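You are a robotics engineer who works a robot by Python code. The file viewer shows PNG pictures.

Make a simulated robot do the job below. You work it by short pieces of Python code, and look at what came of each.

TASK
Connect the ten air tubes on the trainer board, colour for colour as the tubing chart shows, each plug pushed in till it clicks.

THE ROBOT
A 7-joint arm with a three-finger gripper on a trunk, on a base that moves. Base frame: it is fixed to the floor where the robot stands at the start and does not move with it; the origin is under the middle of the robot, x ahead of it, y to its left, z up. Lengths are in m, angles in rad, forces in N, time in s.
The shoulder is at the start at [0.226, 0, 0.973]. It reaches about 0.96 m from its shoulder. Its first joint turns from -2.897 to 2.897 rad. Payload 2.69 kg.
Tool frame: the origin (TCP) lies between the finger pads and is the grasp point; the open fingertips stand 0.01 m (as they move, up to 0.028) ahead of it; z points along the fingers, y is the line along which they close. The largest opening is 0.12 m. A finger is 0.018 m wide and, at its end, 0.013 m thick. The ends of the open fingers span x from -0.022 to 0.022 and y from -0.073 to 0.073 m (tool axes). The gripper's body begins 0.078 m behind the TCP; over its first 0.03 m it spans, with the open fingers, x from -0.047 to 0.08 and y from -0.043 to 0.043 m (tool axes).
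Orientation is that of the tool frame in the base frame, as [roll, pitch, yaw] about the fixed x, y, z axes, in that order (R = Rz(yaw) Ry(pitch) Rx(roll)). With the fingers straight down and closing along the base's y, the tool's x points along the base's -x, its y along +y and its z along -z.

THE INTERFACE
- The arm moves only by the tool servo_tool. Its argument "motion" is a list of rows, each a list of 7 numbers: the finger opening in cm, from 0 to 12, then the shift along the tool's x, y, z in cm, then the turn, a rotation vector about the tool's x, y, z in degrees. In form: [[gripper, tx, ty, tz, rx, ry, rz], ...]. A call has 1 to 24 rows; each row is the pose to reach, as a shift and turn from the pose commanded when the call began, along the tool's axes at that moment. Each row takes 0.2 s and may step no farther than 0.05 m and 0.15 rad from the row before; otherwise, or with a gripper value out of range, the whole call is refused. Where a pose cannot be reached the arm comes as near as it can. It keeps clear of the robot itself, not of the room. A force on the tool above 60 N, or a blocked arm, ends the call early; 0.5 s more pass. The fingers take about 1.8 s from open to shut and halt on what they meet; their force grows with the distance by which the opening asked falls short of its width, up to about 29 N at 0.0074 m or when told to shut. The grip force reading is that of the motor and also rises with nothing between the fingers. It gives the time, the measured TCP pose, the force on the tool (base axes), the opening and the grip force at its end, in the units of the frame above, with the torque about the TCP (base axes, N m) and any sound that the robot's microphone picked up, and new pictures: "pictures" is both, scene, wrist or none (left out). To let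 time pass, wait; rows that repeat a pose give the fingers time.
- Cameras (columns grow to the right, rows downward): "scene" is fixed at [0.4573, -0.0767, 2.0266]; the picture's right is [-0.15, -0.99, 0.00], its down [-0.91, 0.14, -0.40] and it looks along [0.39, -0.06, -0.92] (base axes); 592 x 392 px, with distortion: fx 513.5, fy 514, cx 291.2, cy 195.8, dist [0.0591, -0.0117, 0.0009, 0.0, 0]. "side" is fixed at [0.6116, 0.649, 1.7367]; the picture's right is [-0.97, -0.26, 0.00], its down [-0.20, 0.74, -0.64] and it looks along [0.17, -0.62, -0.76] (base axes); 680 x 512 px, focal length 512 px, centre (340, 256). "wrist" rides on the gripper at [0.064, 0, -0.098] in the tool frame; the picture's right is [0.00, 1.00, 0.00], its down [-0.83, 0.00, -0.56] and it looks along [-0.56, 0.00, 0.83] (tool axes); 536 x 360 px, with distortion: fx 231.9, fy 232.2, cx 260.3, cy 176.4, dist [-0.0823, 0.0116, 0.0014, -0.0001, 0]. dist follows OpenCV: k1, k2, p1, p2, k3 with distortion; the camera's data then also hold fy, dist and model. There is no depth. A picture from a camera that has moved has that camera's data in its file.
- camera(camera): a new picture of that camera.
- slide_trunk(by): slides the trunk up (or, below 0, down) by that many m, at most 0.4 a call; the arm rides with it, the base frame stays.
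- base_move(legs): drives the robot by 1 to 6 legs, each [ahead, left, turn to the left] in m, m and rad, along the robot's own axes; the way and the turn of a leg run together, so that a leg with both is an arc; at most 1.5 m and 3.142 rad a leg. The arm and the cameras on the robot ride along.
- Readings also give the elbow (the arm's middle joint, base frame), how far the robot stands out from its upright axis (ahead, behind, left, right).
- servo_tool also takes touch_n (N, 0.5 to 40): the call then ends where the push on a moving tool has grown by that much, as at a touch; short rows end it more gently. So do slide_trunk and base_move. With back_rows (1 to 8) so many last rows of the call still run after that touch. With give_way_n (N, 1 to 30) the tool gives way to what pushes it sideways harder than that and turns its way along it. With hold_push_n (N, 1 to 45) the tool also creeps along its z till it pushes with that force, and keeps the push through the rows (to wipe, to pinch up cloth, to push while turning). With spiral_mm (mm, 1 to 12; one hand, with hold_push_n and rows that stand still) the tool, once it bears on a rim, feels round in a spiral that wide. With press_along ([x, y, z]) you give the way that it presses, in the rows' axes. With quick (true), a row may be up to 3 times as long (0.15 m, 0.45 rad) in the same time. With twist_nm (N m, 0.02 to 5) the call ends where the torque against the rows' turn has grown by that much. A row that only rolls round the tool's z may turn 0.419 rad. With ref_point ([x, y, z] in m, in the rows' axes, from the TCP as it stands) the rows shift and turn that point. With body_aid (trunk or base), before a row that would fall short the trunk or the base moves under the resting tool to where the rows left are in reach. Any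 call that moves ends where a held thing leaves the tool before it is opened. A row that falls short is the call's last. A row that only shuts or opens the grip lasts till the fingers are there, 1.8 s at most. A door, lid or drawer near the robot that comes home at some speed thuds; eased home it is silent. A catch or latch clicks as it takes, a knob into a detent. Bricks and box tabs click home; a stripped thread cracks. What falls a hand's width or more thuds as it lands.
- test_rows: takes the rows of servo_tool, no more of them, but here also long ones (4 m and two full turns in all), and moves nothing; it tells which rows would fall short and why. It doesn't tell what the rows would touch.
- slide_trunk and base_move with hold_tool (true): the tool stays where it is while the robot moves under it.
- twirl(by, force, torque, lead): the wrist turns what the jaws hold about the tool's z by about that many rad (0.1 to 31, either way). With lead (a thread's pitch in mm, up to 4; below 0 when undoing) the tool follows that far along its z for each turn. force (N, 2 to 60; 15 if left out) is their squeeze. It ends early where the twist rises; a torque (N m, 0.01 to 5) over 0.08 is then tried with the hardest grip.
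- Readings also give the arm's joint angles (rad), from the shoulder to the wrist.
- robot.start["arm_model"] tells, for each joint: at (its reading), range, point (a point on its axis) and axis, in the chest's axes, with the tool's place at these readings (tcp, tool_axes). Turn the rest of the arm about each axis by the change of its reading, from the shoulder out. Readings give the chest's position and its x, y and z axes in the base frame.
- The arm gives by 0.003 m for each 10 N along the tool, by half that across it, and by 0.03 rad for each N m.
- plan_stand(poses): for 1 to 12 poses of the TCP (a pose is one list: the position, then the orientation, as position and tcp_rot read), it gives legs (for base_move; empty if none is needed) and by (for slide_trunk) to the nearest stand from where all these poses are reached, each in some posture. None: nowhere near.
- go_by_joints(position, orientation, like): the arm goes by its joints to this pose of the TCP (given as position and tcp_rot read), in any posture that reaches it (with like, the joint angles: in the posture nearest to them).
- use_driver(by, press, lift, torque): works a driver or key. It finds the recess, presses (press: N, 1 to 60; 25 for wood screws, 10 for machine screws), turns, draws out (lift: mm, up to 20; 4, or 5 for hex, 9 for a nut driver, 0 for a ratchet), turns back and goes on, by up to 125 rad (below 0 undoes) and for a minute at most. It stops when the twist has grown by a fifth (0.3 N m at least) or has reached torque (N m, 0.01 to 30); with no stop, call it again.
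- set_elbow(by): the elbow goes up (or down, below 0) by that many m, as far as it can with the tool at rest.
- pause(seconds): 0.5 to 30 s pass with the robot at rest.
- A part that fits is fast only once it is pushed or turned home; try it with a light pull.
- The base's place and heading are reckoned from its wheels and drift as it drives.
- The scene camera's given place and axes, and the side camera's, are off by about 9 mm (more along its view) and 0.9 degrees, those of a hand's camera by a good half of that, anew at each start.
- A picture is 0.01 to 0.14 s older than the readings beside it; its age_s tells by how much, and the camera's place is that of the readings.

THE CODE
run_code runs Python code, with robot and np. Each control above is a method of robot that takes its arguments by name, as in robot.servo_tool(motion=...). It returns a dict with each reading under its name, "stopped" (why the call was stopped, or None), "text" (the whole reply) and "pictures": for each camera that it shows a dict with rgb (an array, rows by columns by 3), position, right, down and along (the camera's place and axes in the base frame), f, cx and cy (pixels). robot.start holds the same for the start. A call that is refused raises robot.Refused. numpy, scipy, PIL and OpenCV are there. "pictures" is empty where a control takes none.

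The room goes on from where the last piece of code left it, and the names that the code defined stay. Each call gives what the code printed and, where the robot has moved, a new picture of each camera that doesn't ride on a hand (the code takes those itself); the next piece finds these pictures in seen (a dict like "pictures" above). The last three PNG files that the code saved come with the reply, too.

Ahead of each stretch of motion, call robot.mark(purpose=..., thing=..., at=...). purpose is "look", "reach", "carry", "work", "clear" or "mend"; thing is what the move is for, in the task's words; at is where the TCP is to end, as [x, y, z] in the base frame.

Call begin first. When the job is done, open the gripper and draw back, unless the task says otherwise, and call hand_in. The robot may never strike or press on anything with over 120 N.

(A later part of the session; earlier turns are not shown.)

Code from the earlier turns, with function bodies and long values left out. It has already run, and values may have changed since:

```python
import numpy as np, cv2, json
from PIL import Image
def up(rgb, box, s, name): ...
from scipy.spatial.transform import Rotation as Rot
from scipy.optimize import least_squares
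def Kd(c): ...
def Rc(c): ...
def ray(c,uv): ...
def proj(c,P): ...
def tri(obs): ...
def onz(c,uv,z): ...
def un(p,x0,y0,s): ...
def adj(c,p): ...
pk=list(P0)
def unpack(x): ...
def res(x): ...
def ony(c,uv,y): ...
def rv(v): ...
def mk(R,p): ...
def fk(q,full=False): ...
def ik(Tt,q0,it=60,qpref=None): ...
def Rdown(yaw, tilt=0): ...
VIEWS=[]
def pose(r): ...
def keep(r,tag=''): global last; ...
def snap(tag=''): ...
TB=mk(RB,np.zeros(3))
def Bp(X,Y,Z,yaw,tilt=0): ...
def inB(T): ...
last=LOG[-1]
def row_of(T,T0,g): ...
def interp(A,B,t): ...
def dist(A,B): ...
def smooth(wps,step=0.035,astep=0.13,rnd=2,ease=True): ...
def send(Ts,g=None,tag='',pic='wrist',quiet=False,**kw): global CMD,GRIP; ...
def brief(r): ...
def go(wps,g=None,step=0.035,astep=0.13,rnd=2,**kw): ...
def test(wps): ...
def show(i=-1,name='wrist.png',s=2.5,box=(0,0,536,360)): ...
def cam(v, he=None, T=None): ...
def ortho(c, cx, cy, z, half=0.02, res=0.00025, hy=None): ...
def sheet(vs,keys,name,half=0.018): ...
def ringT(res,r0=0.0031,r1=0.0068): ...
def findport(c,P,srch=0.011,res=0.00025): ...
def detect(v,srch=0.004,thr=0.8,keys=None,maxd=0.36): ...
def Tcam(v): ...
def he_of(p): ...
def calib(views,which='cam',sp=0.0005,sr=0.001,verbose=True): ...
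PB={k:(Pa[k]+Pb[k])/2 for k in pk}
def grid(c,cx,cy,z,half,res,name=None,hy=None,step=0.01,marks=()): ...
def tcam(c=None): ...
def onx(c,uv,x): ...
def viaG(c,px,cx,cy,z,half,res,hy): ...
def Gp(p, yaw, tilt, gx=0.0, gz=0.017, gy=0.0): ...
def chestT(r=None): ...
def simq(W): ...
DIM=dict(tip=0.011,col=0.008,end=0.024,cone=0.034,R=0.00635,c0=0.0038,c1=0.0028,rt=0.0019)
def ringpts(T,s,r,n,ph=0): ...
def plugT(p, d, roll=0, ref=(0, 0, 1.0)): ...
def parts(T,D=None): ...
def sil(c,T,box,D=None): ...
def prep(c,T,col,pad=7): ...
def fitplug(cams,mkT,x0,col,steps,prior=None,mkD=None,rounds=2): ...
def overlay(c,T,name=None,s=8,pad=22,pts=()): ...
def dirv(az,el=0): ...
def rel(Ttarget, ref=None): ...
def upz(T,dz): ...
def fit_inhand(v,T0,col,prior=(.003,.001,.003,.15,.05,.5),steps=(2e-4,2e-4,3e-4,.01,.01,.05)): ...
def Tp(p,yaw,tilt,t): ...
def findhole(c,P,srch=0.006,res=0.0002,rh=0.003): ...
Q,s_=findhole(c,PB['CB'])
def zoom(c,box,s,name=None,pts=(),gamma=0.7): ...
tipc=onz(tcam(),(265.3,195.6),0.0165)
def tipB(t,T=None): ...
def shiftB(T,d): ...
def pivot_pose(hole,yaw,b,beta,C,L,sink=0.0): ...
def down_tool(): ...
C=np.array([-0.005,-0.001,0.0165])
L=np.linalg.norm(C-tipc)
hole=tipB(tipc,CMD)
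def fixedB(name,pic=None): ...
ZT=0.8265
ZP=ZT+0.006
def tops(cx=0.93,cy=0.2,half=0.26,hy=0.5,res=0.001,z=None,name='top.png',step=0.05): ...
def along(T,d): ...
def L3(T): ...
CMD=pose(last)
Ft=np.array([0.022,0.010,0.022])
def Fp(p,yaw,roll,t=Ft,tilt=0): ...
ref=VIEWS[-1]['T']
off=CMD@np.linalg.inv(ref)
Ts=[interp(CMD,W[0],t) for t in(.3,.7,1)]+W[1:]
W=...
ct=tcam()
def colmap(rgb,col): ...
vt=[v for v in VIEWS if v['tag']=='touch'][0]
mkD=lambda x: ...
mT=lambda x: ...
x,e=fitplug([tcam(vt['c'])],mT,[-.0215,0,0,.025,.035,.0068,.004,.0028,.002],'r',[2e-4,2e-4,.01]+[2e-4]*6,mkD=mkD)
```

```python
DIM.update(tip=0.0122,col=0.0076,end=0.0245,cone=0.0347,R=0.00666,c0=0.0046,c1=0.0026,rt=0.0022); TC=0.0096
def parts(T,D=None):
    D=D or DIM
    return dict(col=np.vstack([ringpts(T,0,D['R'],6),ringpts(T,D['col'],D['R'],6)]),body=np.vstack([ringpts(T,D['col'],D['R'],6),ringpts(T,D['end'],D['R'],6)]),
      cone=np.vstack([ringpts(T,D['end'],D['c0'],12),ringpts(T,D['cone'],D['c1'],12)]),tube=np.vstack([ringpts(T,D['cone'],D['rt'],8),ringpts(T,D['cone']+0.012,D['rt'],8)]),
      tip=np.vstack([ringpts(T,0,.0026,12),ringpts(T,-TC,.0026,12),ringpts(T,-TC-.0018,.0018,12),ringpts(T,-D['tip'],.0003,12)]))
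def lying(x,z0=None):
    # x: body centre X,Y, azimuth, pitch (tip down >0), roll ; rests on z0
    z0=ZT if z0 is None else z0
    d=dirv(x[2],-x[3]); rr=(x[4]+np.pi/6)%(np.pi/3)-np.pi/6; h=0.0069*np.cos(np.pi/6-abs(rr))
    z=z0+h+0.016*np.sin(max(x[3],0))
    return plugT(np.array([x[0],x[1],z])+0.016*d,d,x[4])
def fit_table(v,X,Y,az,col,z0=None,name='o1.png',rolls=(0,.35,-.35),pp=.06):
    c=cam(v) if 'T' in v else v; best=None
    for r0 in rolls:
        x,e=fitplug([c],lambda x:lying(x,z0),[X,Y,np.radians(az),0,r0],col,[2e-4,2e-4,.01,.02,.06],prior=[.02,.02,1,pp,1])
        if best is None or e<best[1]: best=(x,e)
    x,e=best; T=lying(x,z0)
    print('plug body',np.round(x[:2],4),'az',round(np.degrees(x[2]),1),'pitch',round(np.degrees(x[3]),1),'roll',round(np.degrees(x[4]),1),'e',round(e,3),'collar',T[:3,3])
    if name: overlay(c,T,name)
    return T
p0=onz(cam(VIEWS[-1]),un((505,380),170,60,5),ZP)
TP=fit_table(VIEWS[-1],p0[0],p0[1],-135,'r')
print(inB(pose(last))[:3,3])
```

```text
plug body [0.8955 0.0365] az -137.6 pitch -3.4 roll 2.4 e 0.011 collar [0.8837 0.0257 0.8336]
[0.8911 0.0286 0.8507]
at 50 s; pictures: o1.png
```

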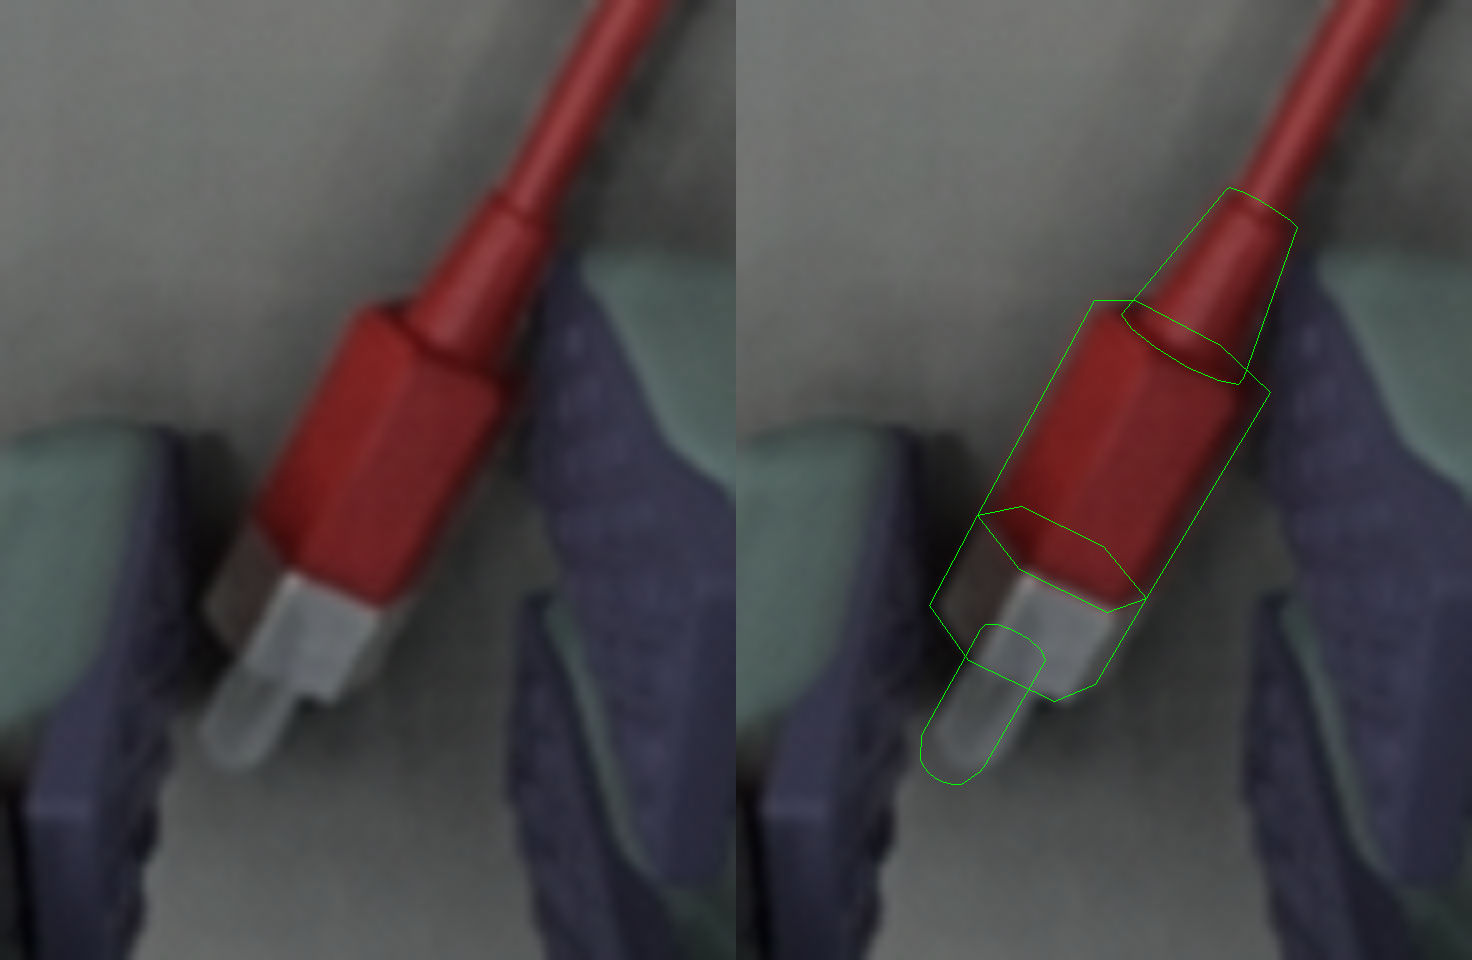

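```python
ZG=0.8483
def grasp_pose(TP,yaw=None,s0=0.0205,z=None,dx=(0,0)):
    d=TP[:3,2]; p=TP[:3,3]-s0*d
    yaw=np.degrees(np.arctan2(-d[1],-d[0])) if yaw is None else yaw
    return Bp(p[0]+dx[0],p[1]+dx[1],ZG if z is None else z,yaw)
Tg=rel(grasp_pose(TP,54,dx=(-.002,0)))
r=send([interp(CMD,Tg,t) for t in(.35,.7,1)],g=[2.3,2.2,2.1],pic=None)
r=send([CMD],g=0.85,tag='grip')
m2=PB['M2']
robot.mark(purpose='carry',thing='red tube to main valve 2',at=L3(Tp(m2,0,35,tipc)))
r=go([shiftB(CMD,[-.012,0.005,0.035])],step=0.018,tag='lift')
Image.fromarray(np.hstack([zoom(VIEWS[i]['c'],(240,115,296,215),9) for i in (-2,-1)])).save('o1.png')
for yw in (0,30,60):
    print(yw); simq([Bp(.86,.15,.98,yw+10,15),Tp(m2+[0,0,.05],yw,50,tipc),Tp(m2,yw,55,tipc)])
```

```text
t 50.9 B [0.8951 0.0374 0.8479] F [-0.4 -0.4  2.8] M [-0.   -0.05 -0.02] op 0.0221 gf 0.0 q [ 1.62  1.72 -1.51  1.98 -1.41  1.57 -0.24] err [-1.4  0.   0.4] [-0.1  -0.09  0.46]
t 52.1 B [0.8946 0.0383 0.8473] F [-0.4 -0.8  2.6] M [ 0.01 -0.01 -0.03] op 0.0139 gf 17.4 q [ 1.62  1.72 -1.51  1.98 -1.41  1.57 -0.24] err [-0.9 -1.   1. ] [-0.16 -0.15  0.06]
   >> None | ['mean force: [-0.01, -0.61, 1.76]']
t 53.1 B [0.8823 0.0445 0.8829] F [-0.2 -0.5  0.9] M [ 0.02 -0.02  0.04] op 0.0139 gf 17.1 q [ 1.64  1.76 -1.44  2.   -1.34  1.61 -0.23] err [-0.1 -1.9  0.4] [-0.05 -0.15 -0.05]
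0
[ 1.59  1.83 -1.14  2.22 -1.3   1.58  0.88] 0.0 elbow [ 0.6  -0.15  1.13] wrist [0.8  0.14 1.21]
[ 1.02  1.9  -1.33  2.49 -2.03  1.69  1.83] 0.0 elbow [ 0.75 -0.03  1.15] wrist [0.69 0.33 1.12]
[ 0.97  1.88 -1.55  2.57 -2.27  1.7   1.98] 0.0029 elbow [ 0.76 -0.01  1.14] wrist [0.67 0.33 1.05]
30
[ 1.62  1.78 -1.14  2.17 -1.22  1.54  0.28] 0.0 elbow [ 0.59 -0.16  1.11] wrist [0.81 0.11 1.21]
[ 1.3   1.65 -1.23  2.55 -2.03  1.3   1.16] 0.0 elbow [ 0.69 -0.11  1.06] wrist [0.71 0.24 1.12]
[ 1.35  1.53 -1.44  2.57 -2.36  1.25  1.21] 0.041 elbow [ 0.68 -0.12  1.01] wrist [0.72 0.23 1.05]
60
[ 1.6   1.78 -1.17  2.08 -1.11  1.56 -0.3 ] 0.0 elbow [ 0.6  -0.16  1.11] wrist [0.84 0.09 1.21]
[ 1.43  1.49 -1.23  2.4  -1.61  1.02  0.31] 0.0 elbow [ 0.66 -0.14  1.01] wrist [0.78 0.18 1.12]
[ 1.52  1.32 -1.38  2.46 -1.8   0.94  0.25] 0.0 elbow [ 0.63 -0.15  0.94] wrist [0.77 0.17 1.05]
at 53 s; pictures: scene, side, o1.png
```

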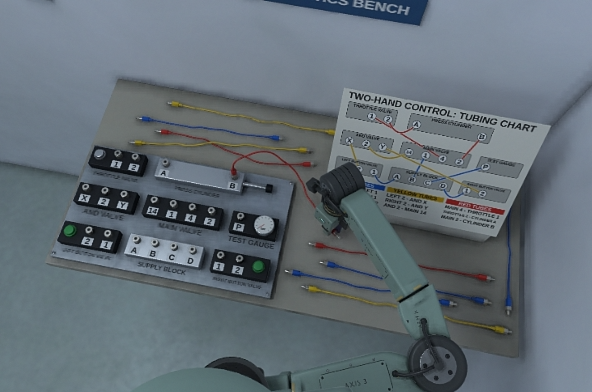

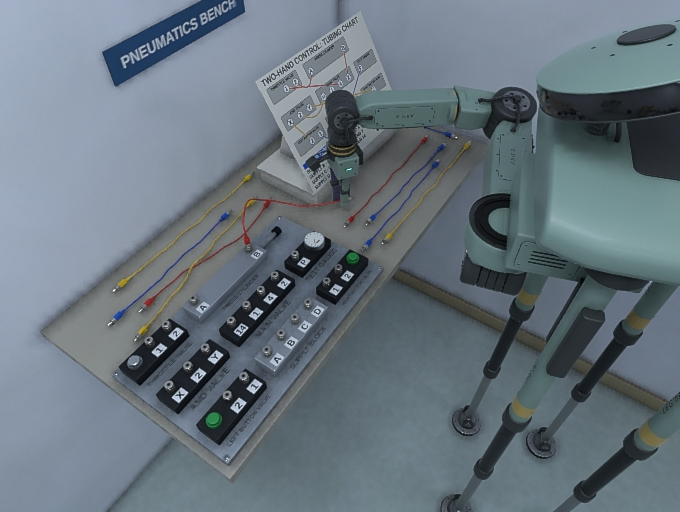

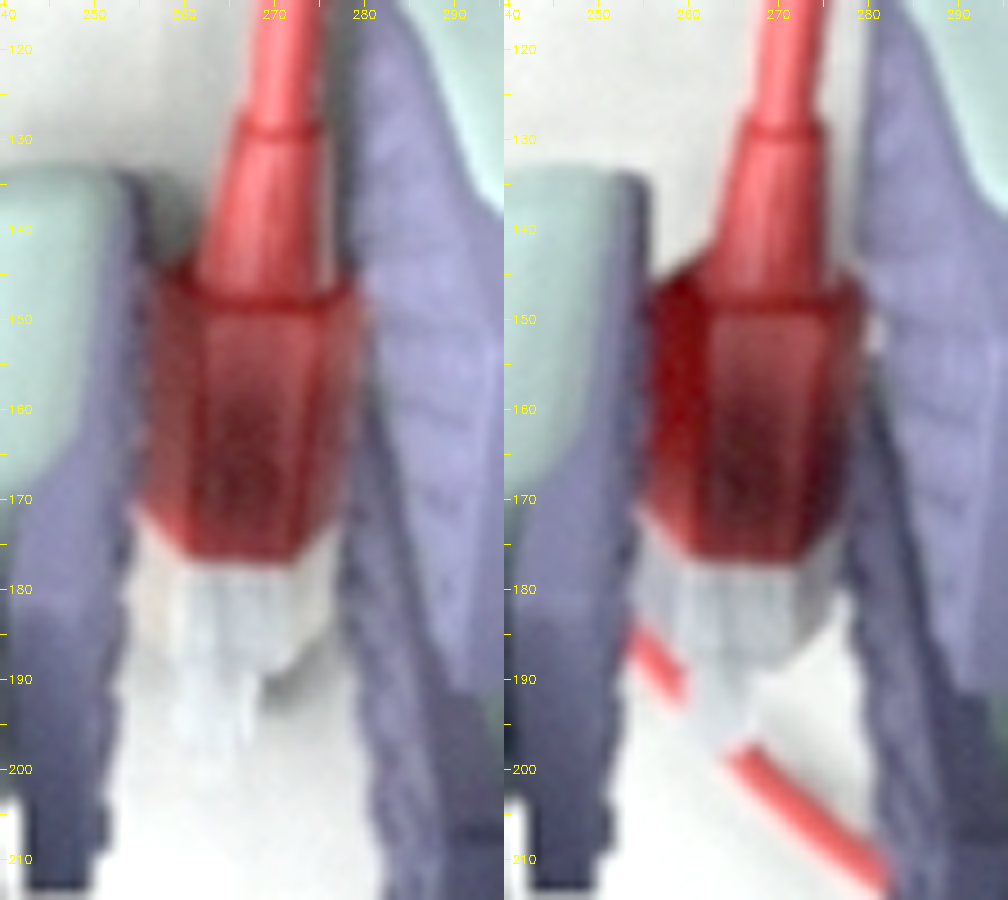

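```python
def ins_poses(k,yaw,b0=52,b1=34):
    p=PB[k]; return [Tp(p+[0,0,.05],yaw,b0,tipc),Tp(p,yaw,b0,tipc),pivot_pose(p,yaw,b1,90,C,L),pivot_pose(p,yaw,b1,90,C,L,.01)]
for yw in (-10,-20,-30):
    W=[Bp(.86,.15,.98,20,15)]+ins_poses('M2',yw); print(yw); simq(W[:1]+W[2:4]); test(W)
```

```text
-10
[ 1.6   1.81 -1.13  2.21 -1.28  1.56  0.68] 0.0 elbow [ 0.6  -0.16  1.12] wrist [0.8  0.13 1.21]
[ 0.87  1.94 -1.56  2.48 -2.1   1.78  2.12] 0.0 elbow [0.77 0.02 1.15] wrist [0.68 0.36 1.06]
[ 0.95  1.89 -1.39  2.36 -1.77  1.68  1.93] 0.0 elbow [ 0.76 -0.01  1.14] wrist [0.73 0.35 1.12]
every row is in reach
-20
[ 1.6   1.81 -1.13  2.21 -1.28  1.56  0.68] 0.0 elbow [ 0.6  -0.16  1.12] wrist [0.8  0.13 1.21]
[ 0.77  2.   -1.61  2.4  -1.98  1.85  2.29] 0.0 elbow [0.78 0.06 1.17] wrist [0.69 0.39 1.06]
[ 0.88  1.94 -1.43  2.3  -1.71  1.74  2.1 ] 0.0 elbow [0.77 0.02 1.16] wrist [0.73 0.38 1.12]
every row is in reach
-30
[ 1.6   1.81 -1.13  2.21 -1.28  1.56  0.68] 0.0 elbow [ 0.6  -0.16  1.12] wrist [0.8  0.13 1.21]
[ 0.68  2.04 -1.67  2.31 -1.86  1.9   2.43] 0.0 elbow [0.78 0.09 1.18] wrist [0.71 0.42 1.06]
[ 0.82  1.98 -1.47  2.24 -1.65  1.78  2.26] 0.0 elbow [0.77 0.04 1.17] wrist [0.74 0.4  1.12]
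every row is in reach
at 53 s; pictures: scene, side
```

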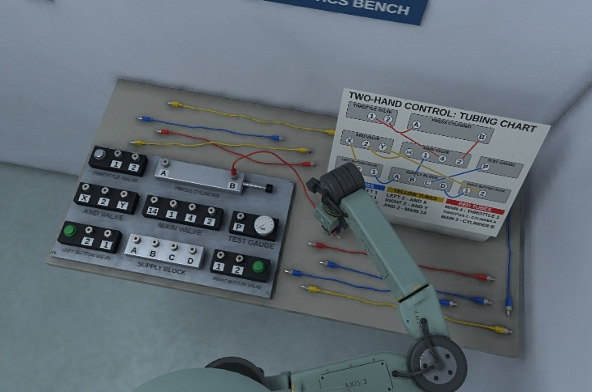

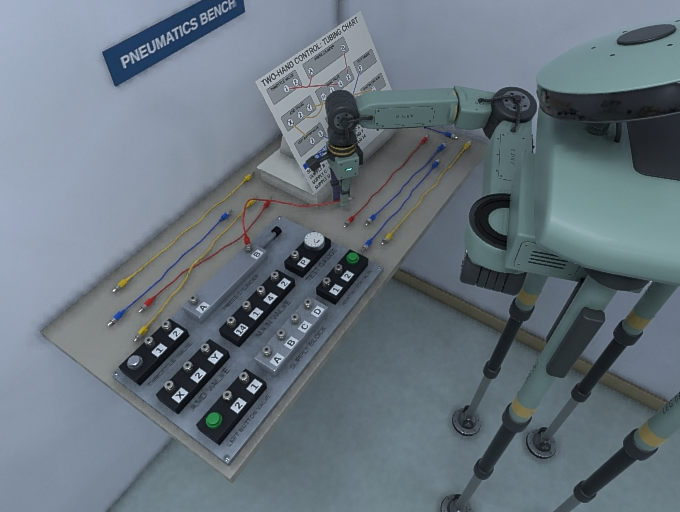

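```python
def hover_pose(k,yaw,b0=55,h=0.013): return Tp(PB[k]+[0,0,h],yaw,b0,tipc)
CMD=pose(last)
Th=hover_pose('M2',-15)
r=go([Bp(.86,.12,.96,25,12),Bp(.86,.25,.975,-5,40),upz(Th,.03),Th],step=0.032,astep=0.125,tag='hover'); show(name='w1.png',s=2)
def aimpic(k,col,name='o1.png'):
    global Q
    v=VIEWS[-1]; c=cam(v); o=detect(v,0.006,0.85)
    o.pop(k,None)
    dd=np.array([b[2]-PB[kk] for kk,b in o.items()]) if o else np.zeros((1,3))
    Qn=PB[k]+np.median(dd,0)
    Q,s_=findhole(c,Qn,0.004 if o else 0.006)
    print('others',{kk:np.round((b[2]-PB[kk])[:2]*1000,1).tolist() for kk,b in o.items()},'\nhole',np.round((Q-PB[k])[:2]*1000,1),'score',round(s_,2))
    zoom(c,(240,120,296,225),9,name,pts=list(proj(tcam(),[tipc]))+list(proj(c,[Q])))
aimpic('M2','r')
```

```text
t 56.5 B [0.8686 0.3298 0.9298] F [-0.1  0.1  0.7] M [-0.    0.01 -0.03] op 0.0139 gf 16.9 q [ 0.8   2.02 -1.6   2.45 -2.05  1.82  2.24] err [ 1.6 -1.   2.7] [-0.27  0.    0.05]
others {'CA': [-1.9, 2.7], 'M14': [-1.1, 2.4], 'M1': [-1.0, 3.0], 'GP': [-0.7, 4.9]} 
hole [-0.8  4. ] score 1.07
at 57 s; pictures: scene, side, w1.png, o1.png
```

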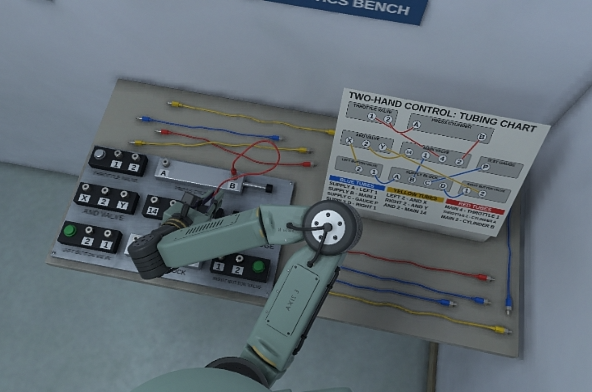

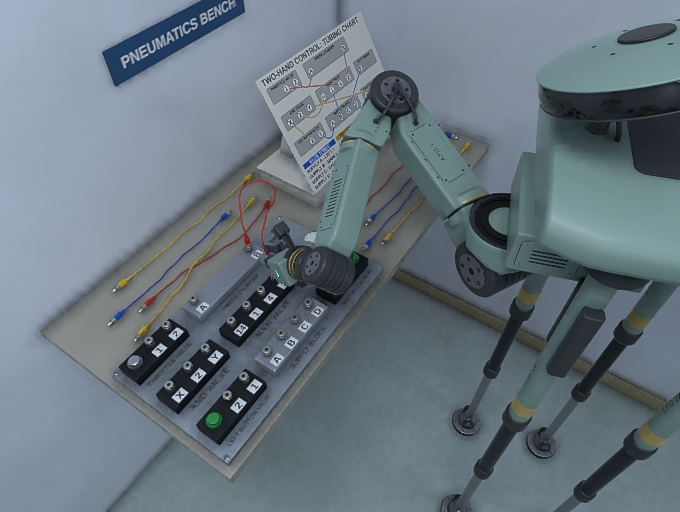

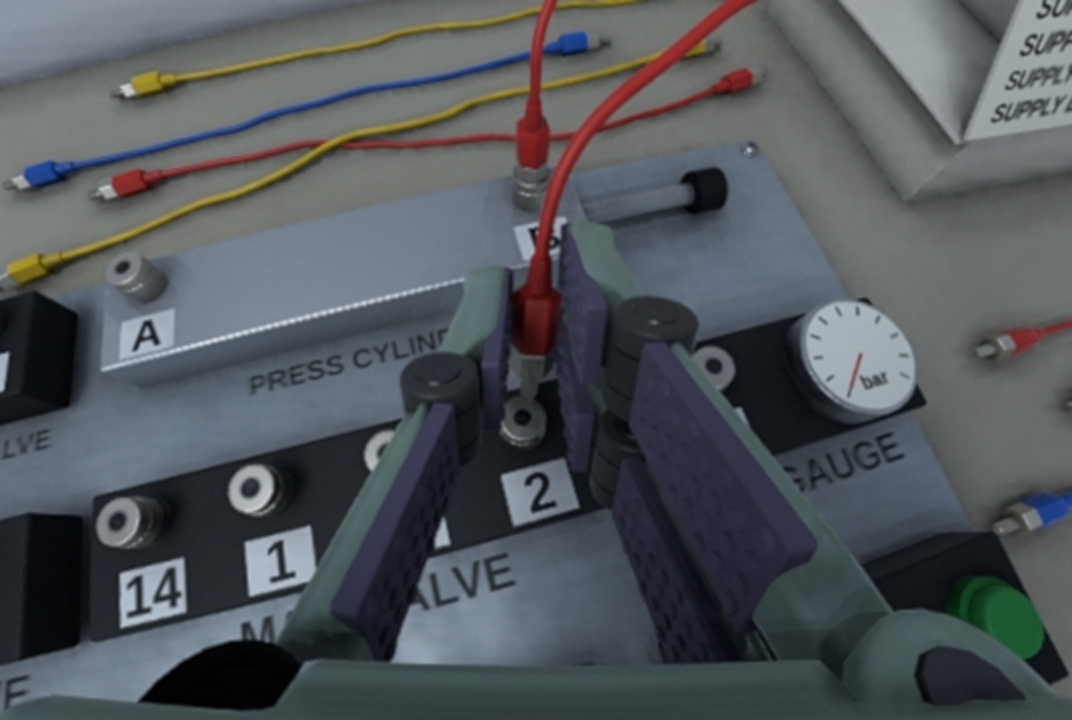

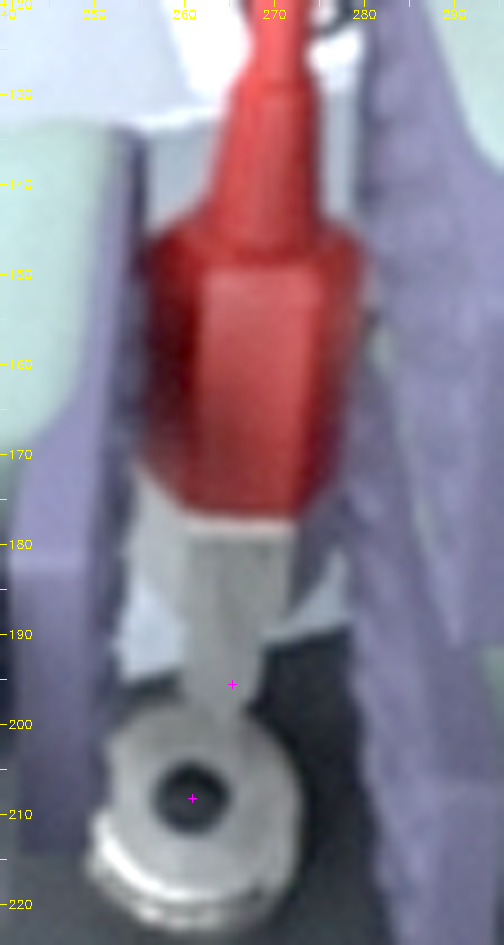

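```python
def settip(px):
    global tipc
    tipc=onz(tcam(),px,0.0165); print('tipc',np.round(tipc*1000,1))
def mouth(k):
    global CMD,hole
    d=Q-tipB(tipc); Tm=shiftB(CMD,d); off=CMD[2,3]-pose(last)[2,3]
    robot.mark(purpose='work',thing='tube plug into port '+k,at=L3(Tm))
    z0=-d[2]; zs=[z for z in [.016,.011,.0075,.005] if z<z0-.002]+[.0035,.002,.001,0,-.001,-.002,-.003,-.004,-.005]
    r=send([upz(Tm,z) for z in zs],touch_n=2.5,tag='mouth',quiet=True)
    dz=pose(r)[2,3]+off-Tm[2,3]; CMD=upz(Tm,dz) if r['stopped'] else CMD
    F=TB[:3,:3].T@r['ft_force']; print('mouth: stopped',bool(r['stopped']),'tip over port top mm',round(dz*1000,1),'F',np.round(F,1),[l for l in r['text'].split('\n') if 'heard' in l])
    hole=tipB(tipc,CMD)+np.clip(np.r_[F[:2],0]*0.0003,-.0008,.0008)
    return dz,F
def pivot(yaw,b0=55,b1=32,end=-0.0004,push=3.5):
    global C,L
    C=np.array([-0.005,-0.0005,0.0165]); L=abs(C[0]-tipc[0]); be=np.degrees(np.arccos(end/L)); Ts=[]
    for t in [.06,.17,.3,.44,.58,.72,.85,.95,1,1,1,1]:
        Ct=C.copy(); Ct[1]=tipc[1]+(C[1]-tipc[1])*t
        Ts.append(pivot_pose(hole,yaw,b0+(b1-b0)*t,b0+(be-b0)*t,Ct,L,sink=0.0025*t))
    r=send(Ts,hold_push_n=push,press_along=down_tool(),tag='pivot')
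    a=np.radians(yaw); e=tipB(C)-hole; print('C fwd,left,up mm',np.round([e[0]*np.cos(a)+e[1]*np.sin(a),-e[0]*np.sin(a)+e[1]*np.cos(a),e[2]],4)*1000,'L',round(L*1000,1))
    return r
def portmark(k):
    v=VIEWS[-1]; c=cam(v); o=detect(v,0.007,0.85); o.pop(k,None)
    if not o: return None
    # camera shift (x,y,z) from the other ports
    ks=list(o)
    def rs(x):
        c2=dict(c); c2['position']=c['position']+x
        return np.r_[((proj(c2,np.array([PB[a] for a in ks]))-np.array([o[a][0] for a in ks]))/0.5).ravel(),x/np.array([.004,.004,.002])]
    x=least_squares(rs,np.zeros(3),loss='soft_l1').x; c['position']=c['position']+x
    print('ports',ks,'cam shift',np.round(x*1000,1)); return c
def leanpic(k,name='o1.png'):
    c=portmark(k) or cam(VIEWS[-1]); top=tipB(C)[2]-hole[2]+0.010
    pts=proj(c,[PB[k],PB[k]+[0,0,top]]); print('port px, upright top px',np.round(pts,1).tolist())
    Image.fromarray(np.hstack([zoom(VIEWS[-2]['c'],(240,120,296,225),9),zoom(c,(240,110,296,215),9,pts=pts)])).save(name)
settip((264.0,194.7))
dz,F=mouth('M2')
if -0.004<dz<0.0022:
    pivot(-15); leanpic('M2')
else: zoom(VIEWS[-1]['c'],(240,120,296,225),9,'o1.png')
```

```text
tipc [-29.8  -1.8  16.5]
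mouth: stopped True tip over port top mm -0.4 F [ 0.4 -0.2  1.8] []
t 61.6 B [0.8547 0.3358 0.9206] F [ 0.7 -0.7  4. ] M [-0.03 -0.04 -0.05] op 0.0121 gf 13.5 q [ 0.91  1.9  -1.41  2.31 -1.73  1.71  2.01] err [0. 0. 0.] [-0. -0. -0.]
   >> None | ['mean force: [0.66, -1.66, 3.12]']
C fwd,left,up mm [ 1.6 -0.  21.6] L 24.8
ports ['CA', 'M14', 'M1', 'GP', 'SC', 'SD', 'R2'] cam shift [ 0.4 -3.3  1.3]
port px, upright top px [[265.3, 158.6], [266.5, 155.6]]
at 62 s; pictures: scene, side, o1.png
```

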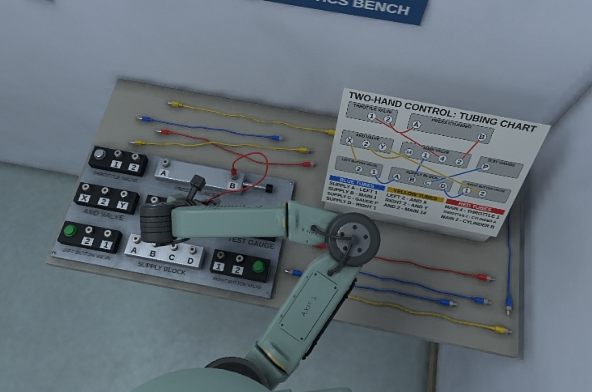

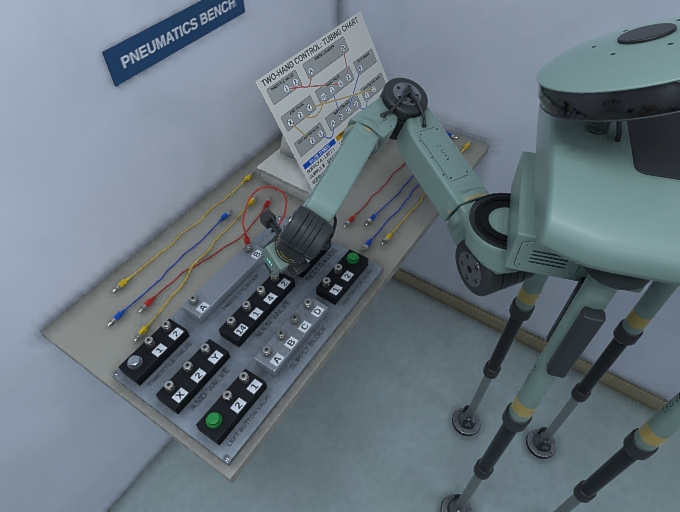

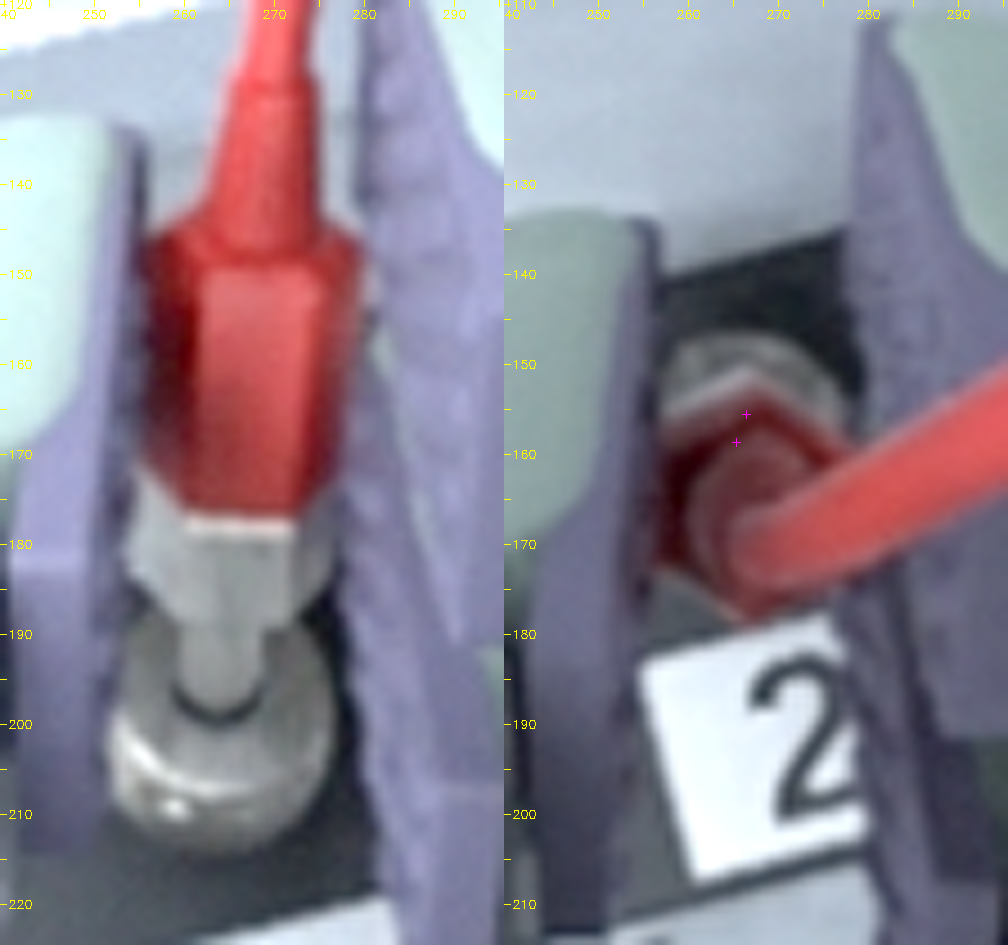

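```python
def nudge(yaw,fwd,left=0,push=4.5):
    a=np.radians(yaw); T1=shiftB(CMD,[fwd*np.cos(a)-left*np.sin(a),fwd*np.sin(a)+left*np.cos(a),0])
    return send([interp(CMD,T1,t) for t in [.35,.7,1,1,1,1]],hold_push_n=push,press_along=down_tool(),tag='nudge')
nudge(-15,0.0045,-0.0003); leanpic('M2')
```

```text
t 63.1 B [0.8575 0.3336 0.9186] F [-2.5 -0.   4. ] M [ 0.01  0.08 -0.01] op 0.012 gf 13.1 q [ 0.91  1.9  -1.42  2.31 -1.73  1.7   2.  ] err [0. 0. 0.] [0. 0. 0.]
   >> None | ['mean force: [-1.55, 0.98, 2.73]']
ports ['CA', 'M14', 'M1', 'GP', 'SD', 'R2'] cam shift [ 1.7 -2.   1.9]
port px, upright top px [[265.6, 164.6], [266.8, 163.4]]
at 63 s; pictures: scene, side, o1.png
```

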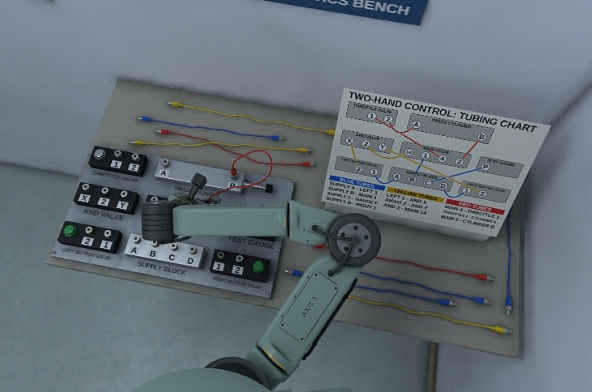

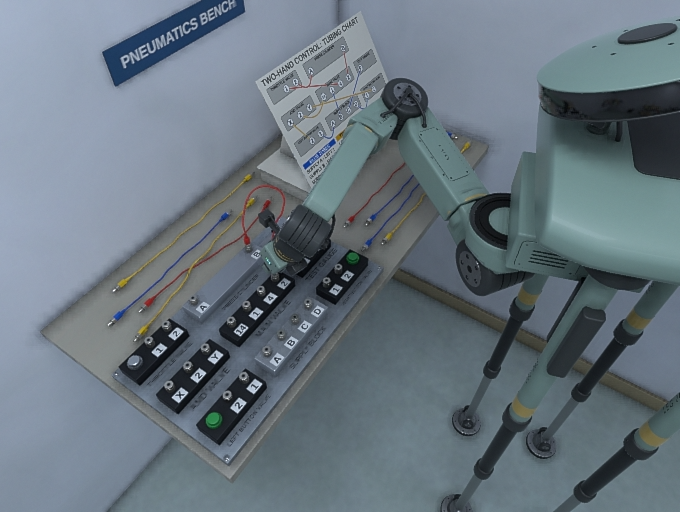

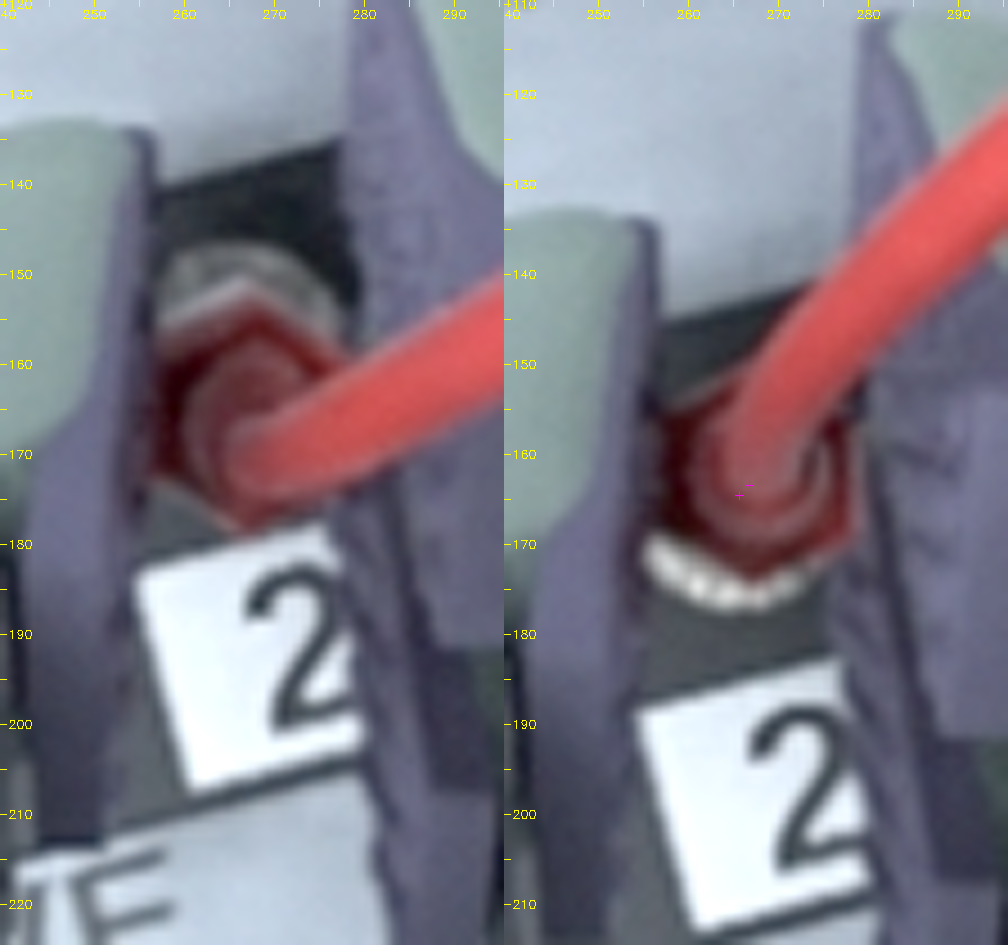

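```python
def meanF(r):
    for l in r['text'].split('\n'):
        if l.startswith('mean force'): return TB[:3,:3].T@np.array(json.loads(l.split(':')[1]))
    return TB[:3,:3].T@np.array(r['ft_force'])
def press(yaw,fwd=0,left=0,N=16,n=8):
    a=np.radians(yaw); T1=shiftB(CMD,[fwd*np.cos(a)-left*np.sin(a),fwd*np.sin(a)+left*np.cos(a),0]); z0=pose(last)[2,3]
    r=send([T1]*n,g=0.2,hold_push_n=N,press_along=down_tool(),tag='press')
    print('sank mm',round((z0-pose(r)[2,3])*1000,1),'C over port',round((tipB(C)[2]-PB['T1'][2])*1000,1)); return 'snap' in r['text'] or 'click' in r['text']
def pull(N=4.5):
    global CMD
    F=np.array(last['ft_force'])[2]; z0=pose(last)[2,3]; d=(F+N)/2000
    r=send([upz(CMD,d*.6)]+[upz(CMD,d)]*3,tag='pull',quiet=True)
    f=meanF(r); rise=pose(r)[2,3]-z0
    print('pull F',np.round(f,1),'rise mm',round(rise*1000,1),[l for l in r['text'].split('\n') if 'heard' in l]); CMD=pose(r); return f[2]<-2.5 and rise<0.002
ok=press(-15,-0.0008)
if ok: print(pull())
```

```text
t 65.4 B [0.8582 0.3346 0.9121] F [ 0.1 -0.8 16.3] M [-0.12 -0.17  0.  ] op 0.012 gf 28.7 q [ 0.91  1.89 -1.44  2.32 -1.76  1.7   2.02] err [-0.  0. -0.] [-0.  0. -0.]
   >> None | ['mean force: [0.61, -0.92, 13.21]', 'heard: snap']
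sank mm 6.5 C over port 12.9
pull F [ 0.2  0.6 -9.1] rise mm 1.7 []
True
at 66 s; pictures: scene, side
```

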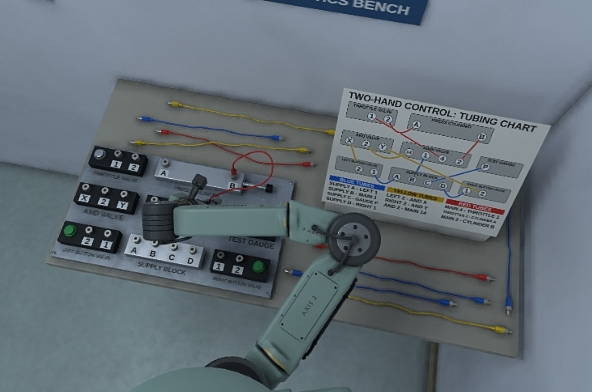

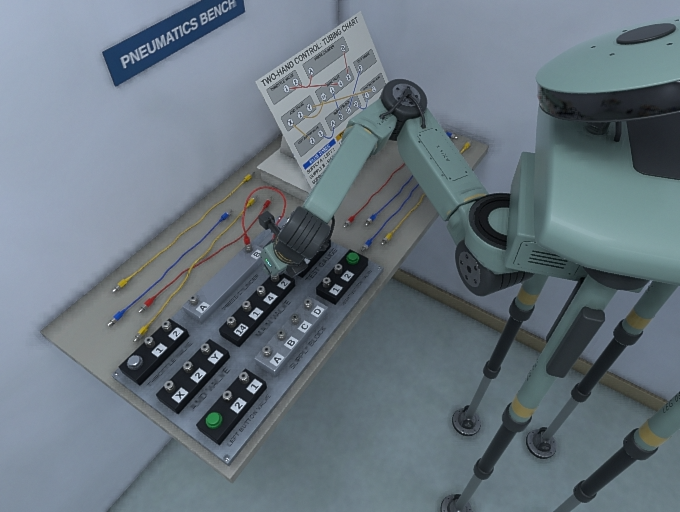

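```python
def pull(N=4.0):
    global CMD
    F=meanF(last)[2]*.5+last['ft_force'][2]*.5; z0=pose(last)[2,3]; d=(F+N)/2200
    r=send([upz(CMD,d*.6)]+[upz(CMD,d)]*3,tag='pull',quiet=True)
    f=meanF(r); rise=pose(r)[2,3]-z0
    print('pull F',np.round(f,1),'rise mm',round(rise*1000,1),[l for l in r['text'].split('\n') if 'heard' in l]); CMD=pose(r); return f[2]<-2.0 and rise<0.003
def release(k,g=2.3):
    global CMD
    robot.mark(purpose='clear',thing='tube plug in port '+k,at=L3(along(CMD,[0,0,-.06])))
    Tn=upz(CMD,meanF(last)[2]/2300); T0=CMD
    send([Tn,Tn],g=g,pic=None,quiet=True); CMD=pose(last)
CH=np.array([[.941+t*.154,y,.879+t*.246] for t in np.linspace(0,1,15) for y in np.linspace(-.335,.078,22)])
def segd(P,a,b):
    t=np.clip((P-a)@(b-a)/((b-a)@(b-a)),0,1); return np.linalg.norm(P-a-t[:,None]*(b-a),axis=1).min()
def simq(W,dB=(0,0),q0=None,prev=None):
    q=np.array(last['joint angles'] if q0 is None else q0); Cc=shiftB(chestT(),[dB[0],dB[1],0]); Ci=np.linalg.inv(Cc); prev=shiftB(CMD,[dB[0],dB[1],0]) if prev is None else prev
    for T in W:
        m=9;em=0
        for t in np.linspace(0,1,5)[1:]:
            q,e=ik(Ci@interp(prev,T,t),q,it=25); Tq,p,_=fk(q,True); M=np.linalg.inv(TB)@Cc
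            el,wr,tc=[(M@np.r_[a,1])[:3] for a in(p[3],p[5],Tq[:3,3]-0.09*Tq[:3,2])]
            m=min(m,segd(CH,el,wr)-.045,segd(CH,wr,tc)-.055,segd(CH,el,el+1e-4)-.075); em=max(em,e)
        prev=T; print(np.round(q,2),round(em,4),'elbow',np.round(el,2),'wrist',np.round(wr,2),'chart gap',round(m,3))
for t in ('press','pull'):
    v=[u for u in VIEWS if u['tag']==t][-1]; VIEWS.append(v); c=portmark('M2'); VIEWS.pop(); print(t,c['position'])
release('M2')
r=go([along(CMD,[-0.008,0,-.05]),shiftB(along(CMD,[-0.008,0,-.075]),[0,0,.04])],tag='clear'); show(name='w1.png',s=2)
simq([Bp(.93,.40,1.05,40),Bp(1.09,.2,1.02,90),Bp(1.09,.155,.85,90)],dB=(.017,.096))
```

```text
ports ['CA', 'M14', 'M1', 'GP', 'SD', 'R2'] cam shift [ 0.6 -2.8  2.1]
press [0.8577 0.3362 1.029 ]
ports ['CA', 'M14', 'M1', 'GP', 'SD', 'R2'] cam shift [-0.4 -2.3  1.3]
pull [0.8599 0.3357 1.03  ]
t 68.8 B [0.8143 0.3456 1.0123] F [-0.4 -0.3 -0.3] M [-0.   -0.02  0.  ] op 0.0233 gf 0.0 q [ 0.9   2.01 -1.16  2.27 -1.47  1.83  2.01] err [0.9 1.1 1.3] [0.13 0.06 0.  ]
[ 0.96  1.99 -1.26  1.66 -1.11  1.82  0.46] 0.0 elbow [0.76 0.1  1.18] wrist [0.93 0.4  1.29] chart gap 0.237
[ 1.01  1.95 -1.51  1.07 -1.26  1.8  -1.12] 0.0 elbow [0.76 0.08 1.16] wrist [1.09 0.2  1.26] chart gap 0.067
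[ 1.14  1.74 -1.63  1.27 -1.39  1.56 -1.11] 0.0 elbow [0.75 0.03 1.08] wrist [1.09 0.16 1.09] chart gap 0.018
at 69 s; pictures: scene, side, w1.png
```

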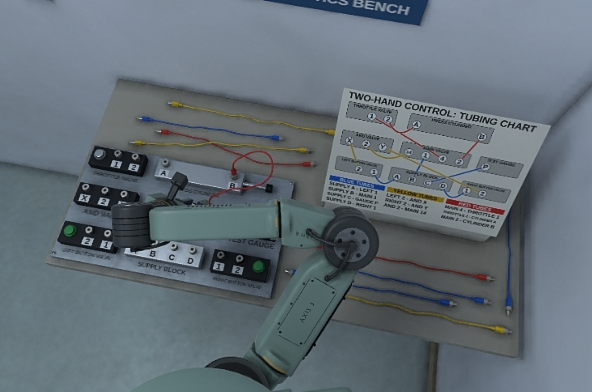

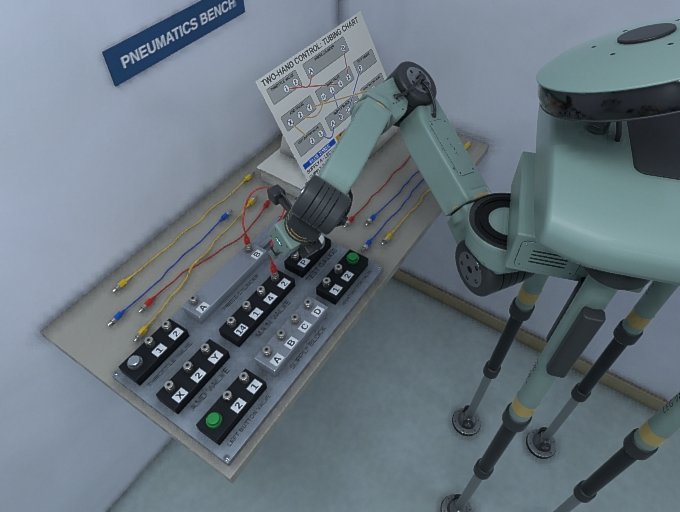

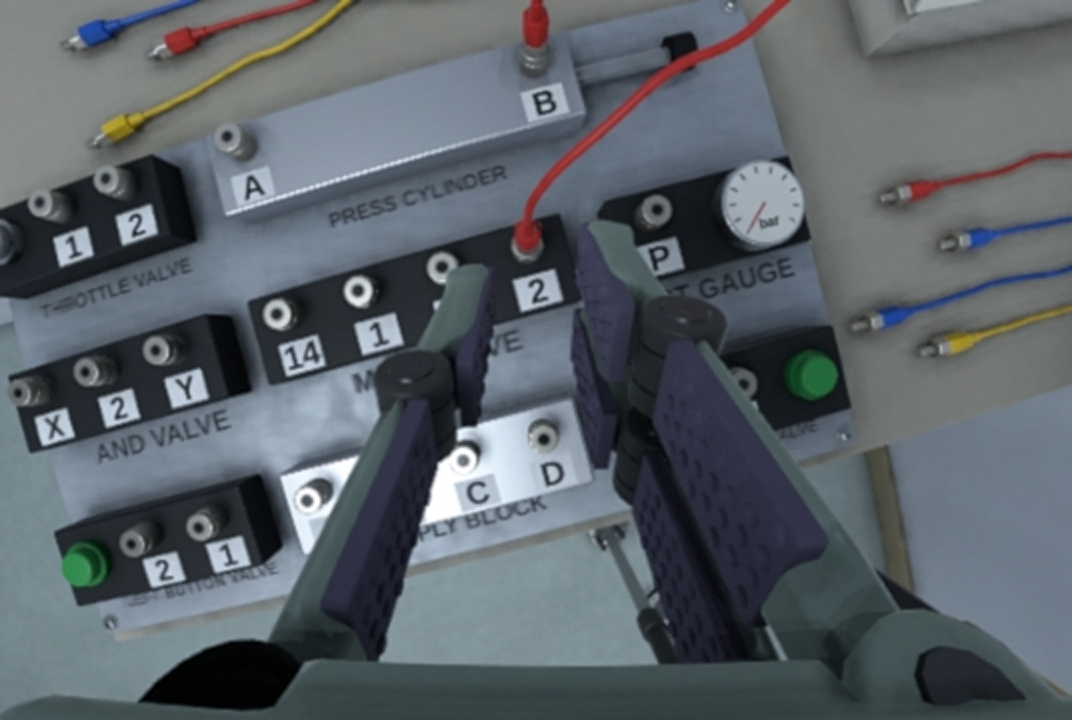

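```python
def bmove(dX,dY,turn=0.0):
    global CMD
    h=last['robot x, y, heading'][2]; d=Rot.from_euler('z',-h).as_matrix()@TB[:3,:3]@np.array([dX,dY,0])
    r=keep(robot.base_move(legs=[[float(d[0]),float(d[1]),turn]])); CMD=pose(r); brief(r); print(r['robot x, y, heading'],'shoulder',inB(chestT()@mk(np.eye(3),[.1,0,0]))[:3,3])
    snap('stand')
def reloc(vs=None,srch=0.012,keys=None):
    # refit the board's place (x, y, yaw) from wrist views
    global TB
    vs=vs or [VIEWS[-1]]; A=[];Bq=[]
    for v in vs:
        v.pop('TB',None)
        for k,b in detect(v,srch,0.86,keys=keys or [k for k in pk if k not in DONE]).items(): A.append(PB[k][:2]);Bq.append(b[2][:2])
    A=np.array(A);Bq=np.array(Bq); m=A.mean(0)
    def rs(x): return np.r_[(((A-m)@rv([0,0,x[2]])[:2,:2].T*(1+x[3])+m+x[:2]-Bq)/0.0004).ravel(),x[2]/0.01,x[3]/0.01]
    s=least_squares(rs,np.zeros(4),loss='soft_l1'); x=s.x; R=rv([0,0,x[2]])
    for v in VIEWS:
        if not any(v is u for u in vs): v.setdefault('TB',TB.copy())
    TB=TB@mk(R,np.r_[m+x[:2],0]-R@np.r_[m,0])
    print('reloc n',len(A),'shift mm',np.round(x[:2]*1000,1),'yaw deg',round(np.degrees(x[2]),2),'scale',round(x[3],4),'rms',round(np.sqrt(np.mean(s.fun**2))*.4,2))
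DONE={'CB','M2'}
for v in VIEWS: v.setdefault('TB',TB.copy())
robot.mark(purpose='reach',thing='yellow tube behind the board',at=L3(Bp(1.09,.155,.85,90)))
bmove(0.017,0.096); reloc(); show(name='w1.png',s=2)
tops(1.03,0.25,0.17,0.22,0.0005,step=0.04)
```

```text
t 70.3 B [0.8297 0.4412 1.0122] F [-0.2 -0.2  0.3] M [ 0.02 -0.05 -0.01] op 0.0233 gf 0.0 q [ 0.89  2.01 -1.16  2.27 -1.47  1.83  2.01] err [ 0. -0.  0.] [-0. -0.  0.]
[0.3106, 0.0855, -0.0] shoulder [0.4798 0.2573 1.0243]
reloc n 13 shift mm [-1.5  3.5] yaw deg -0.12 scale -0.0024 rms 0.23
at 70 s; pictures: scene, side, w1.png, top.png
```

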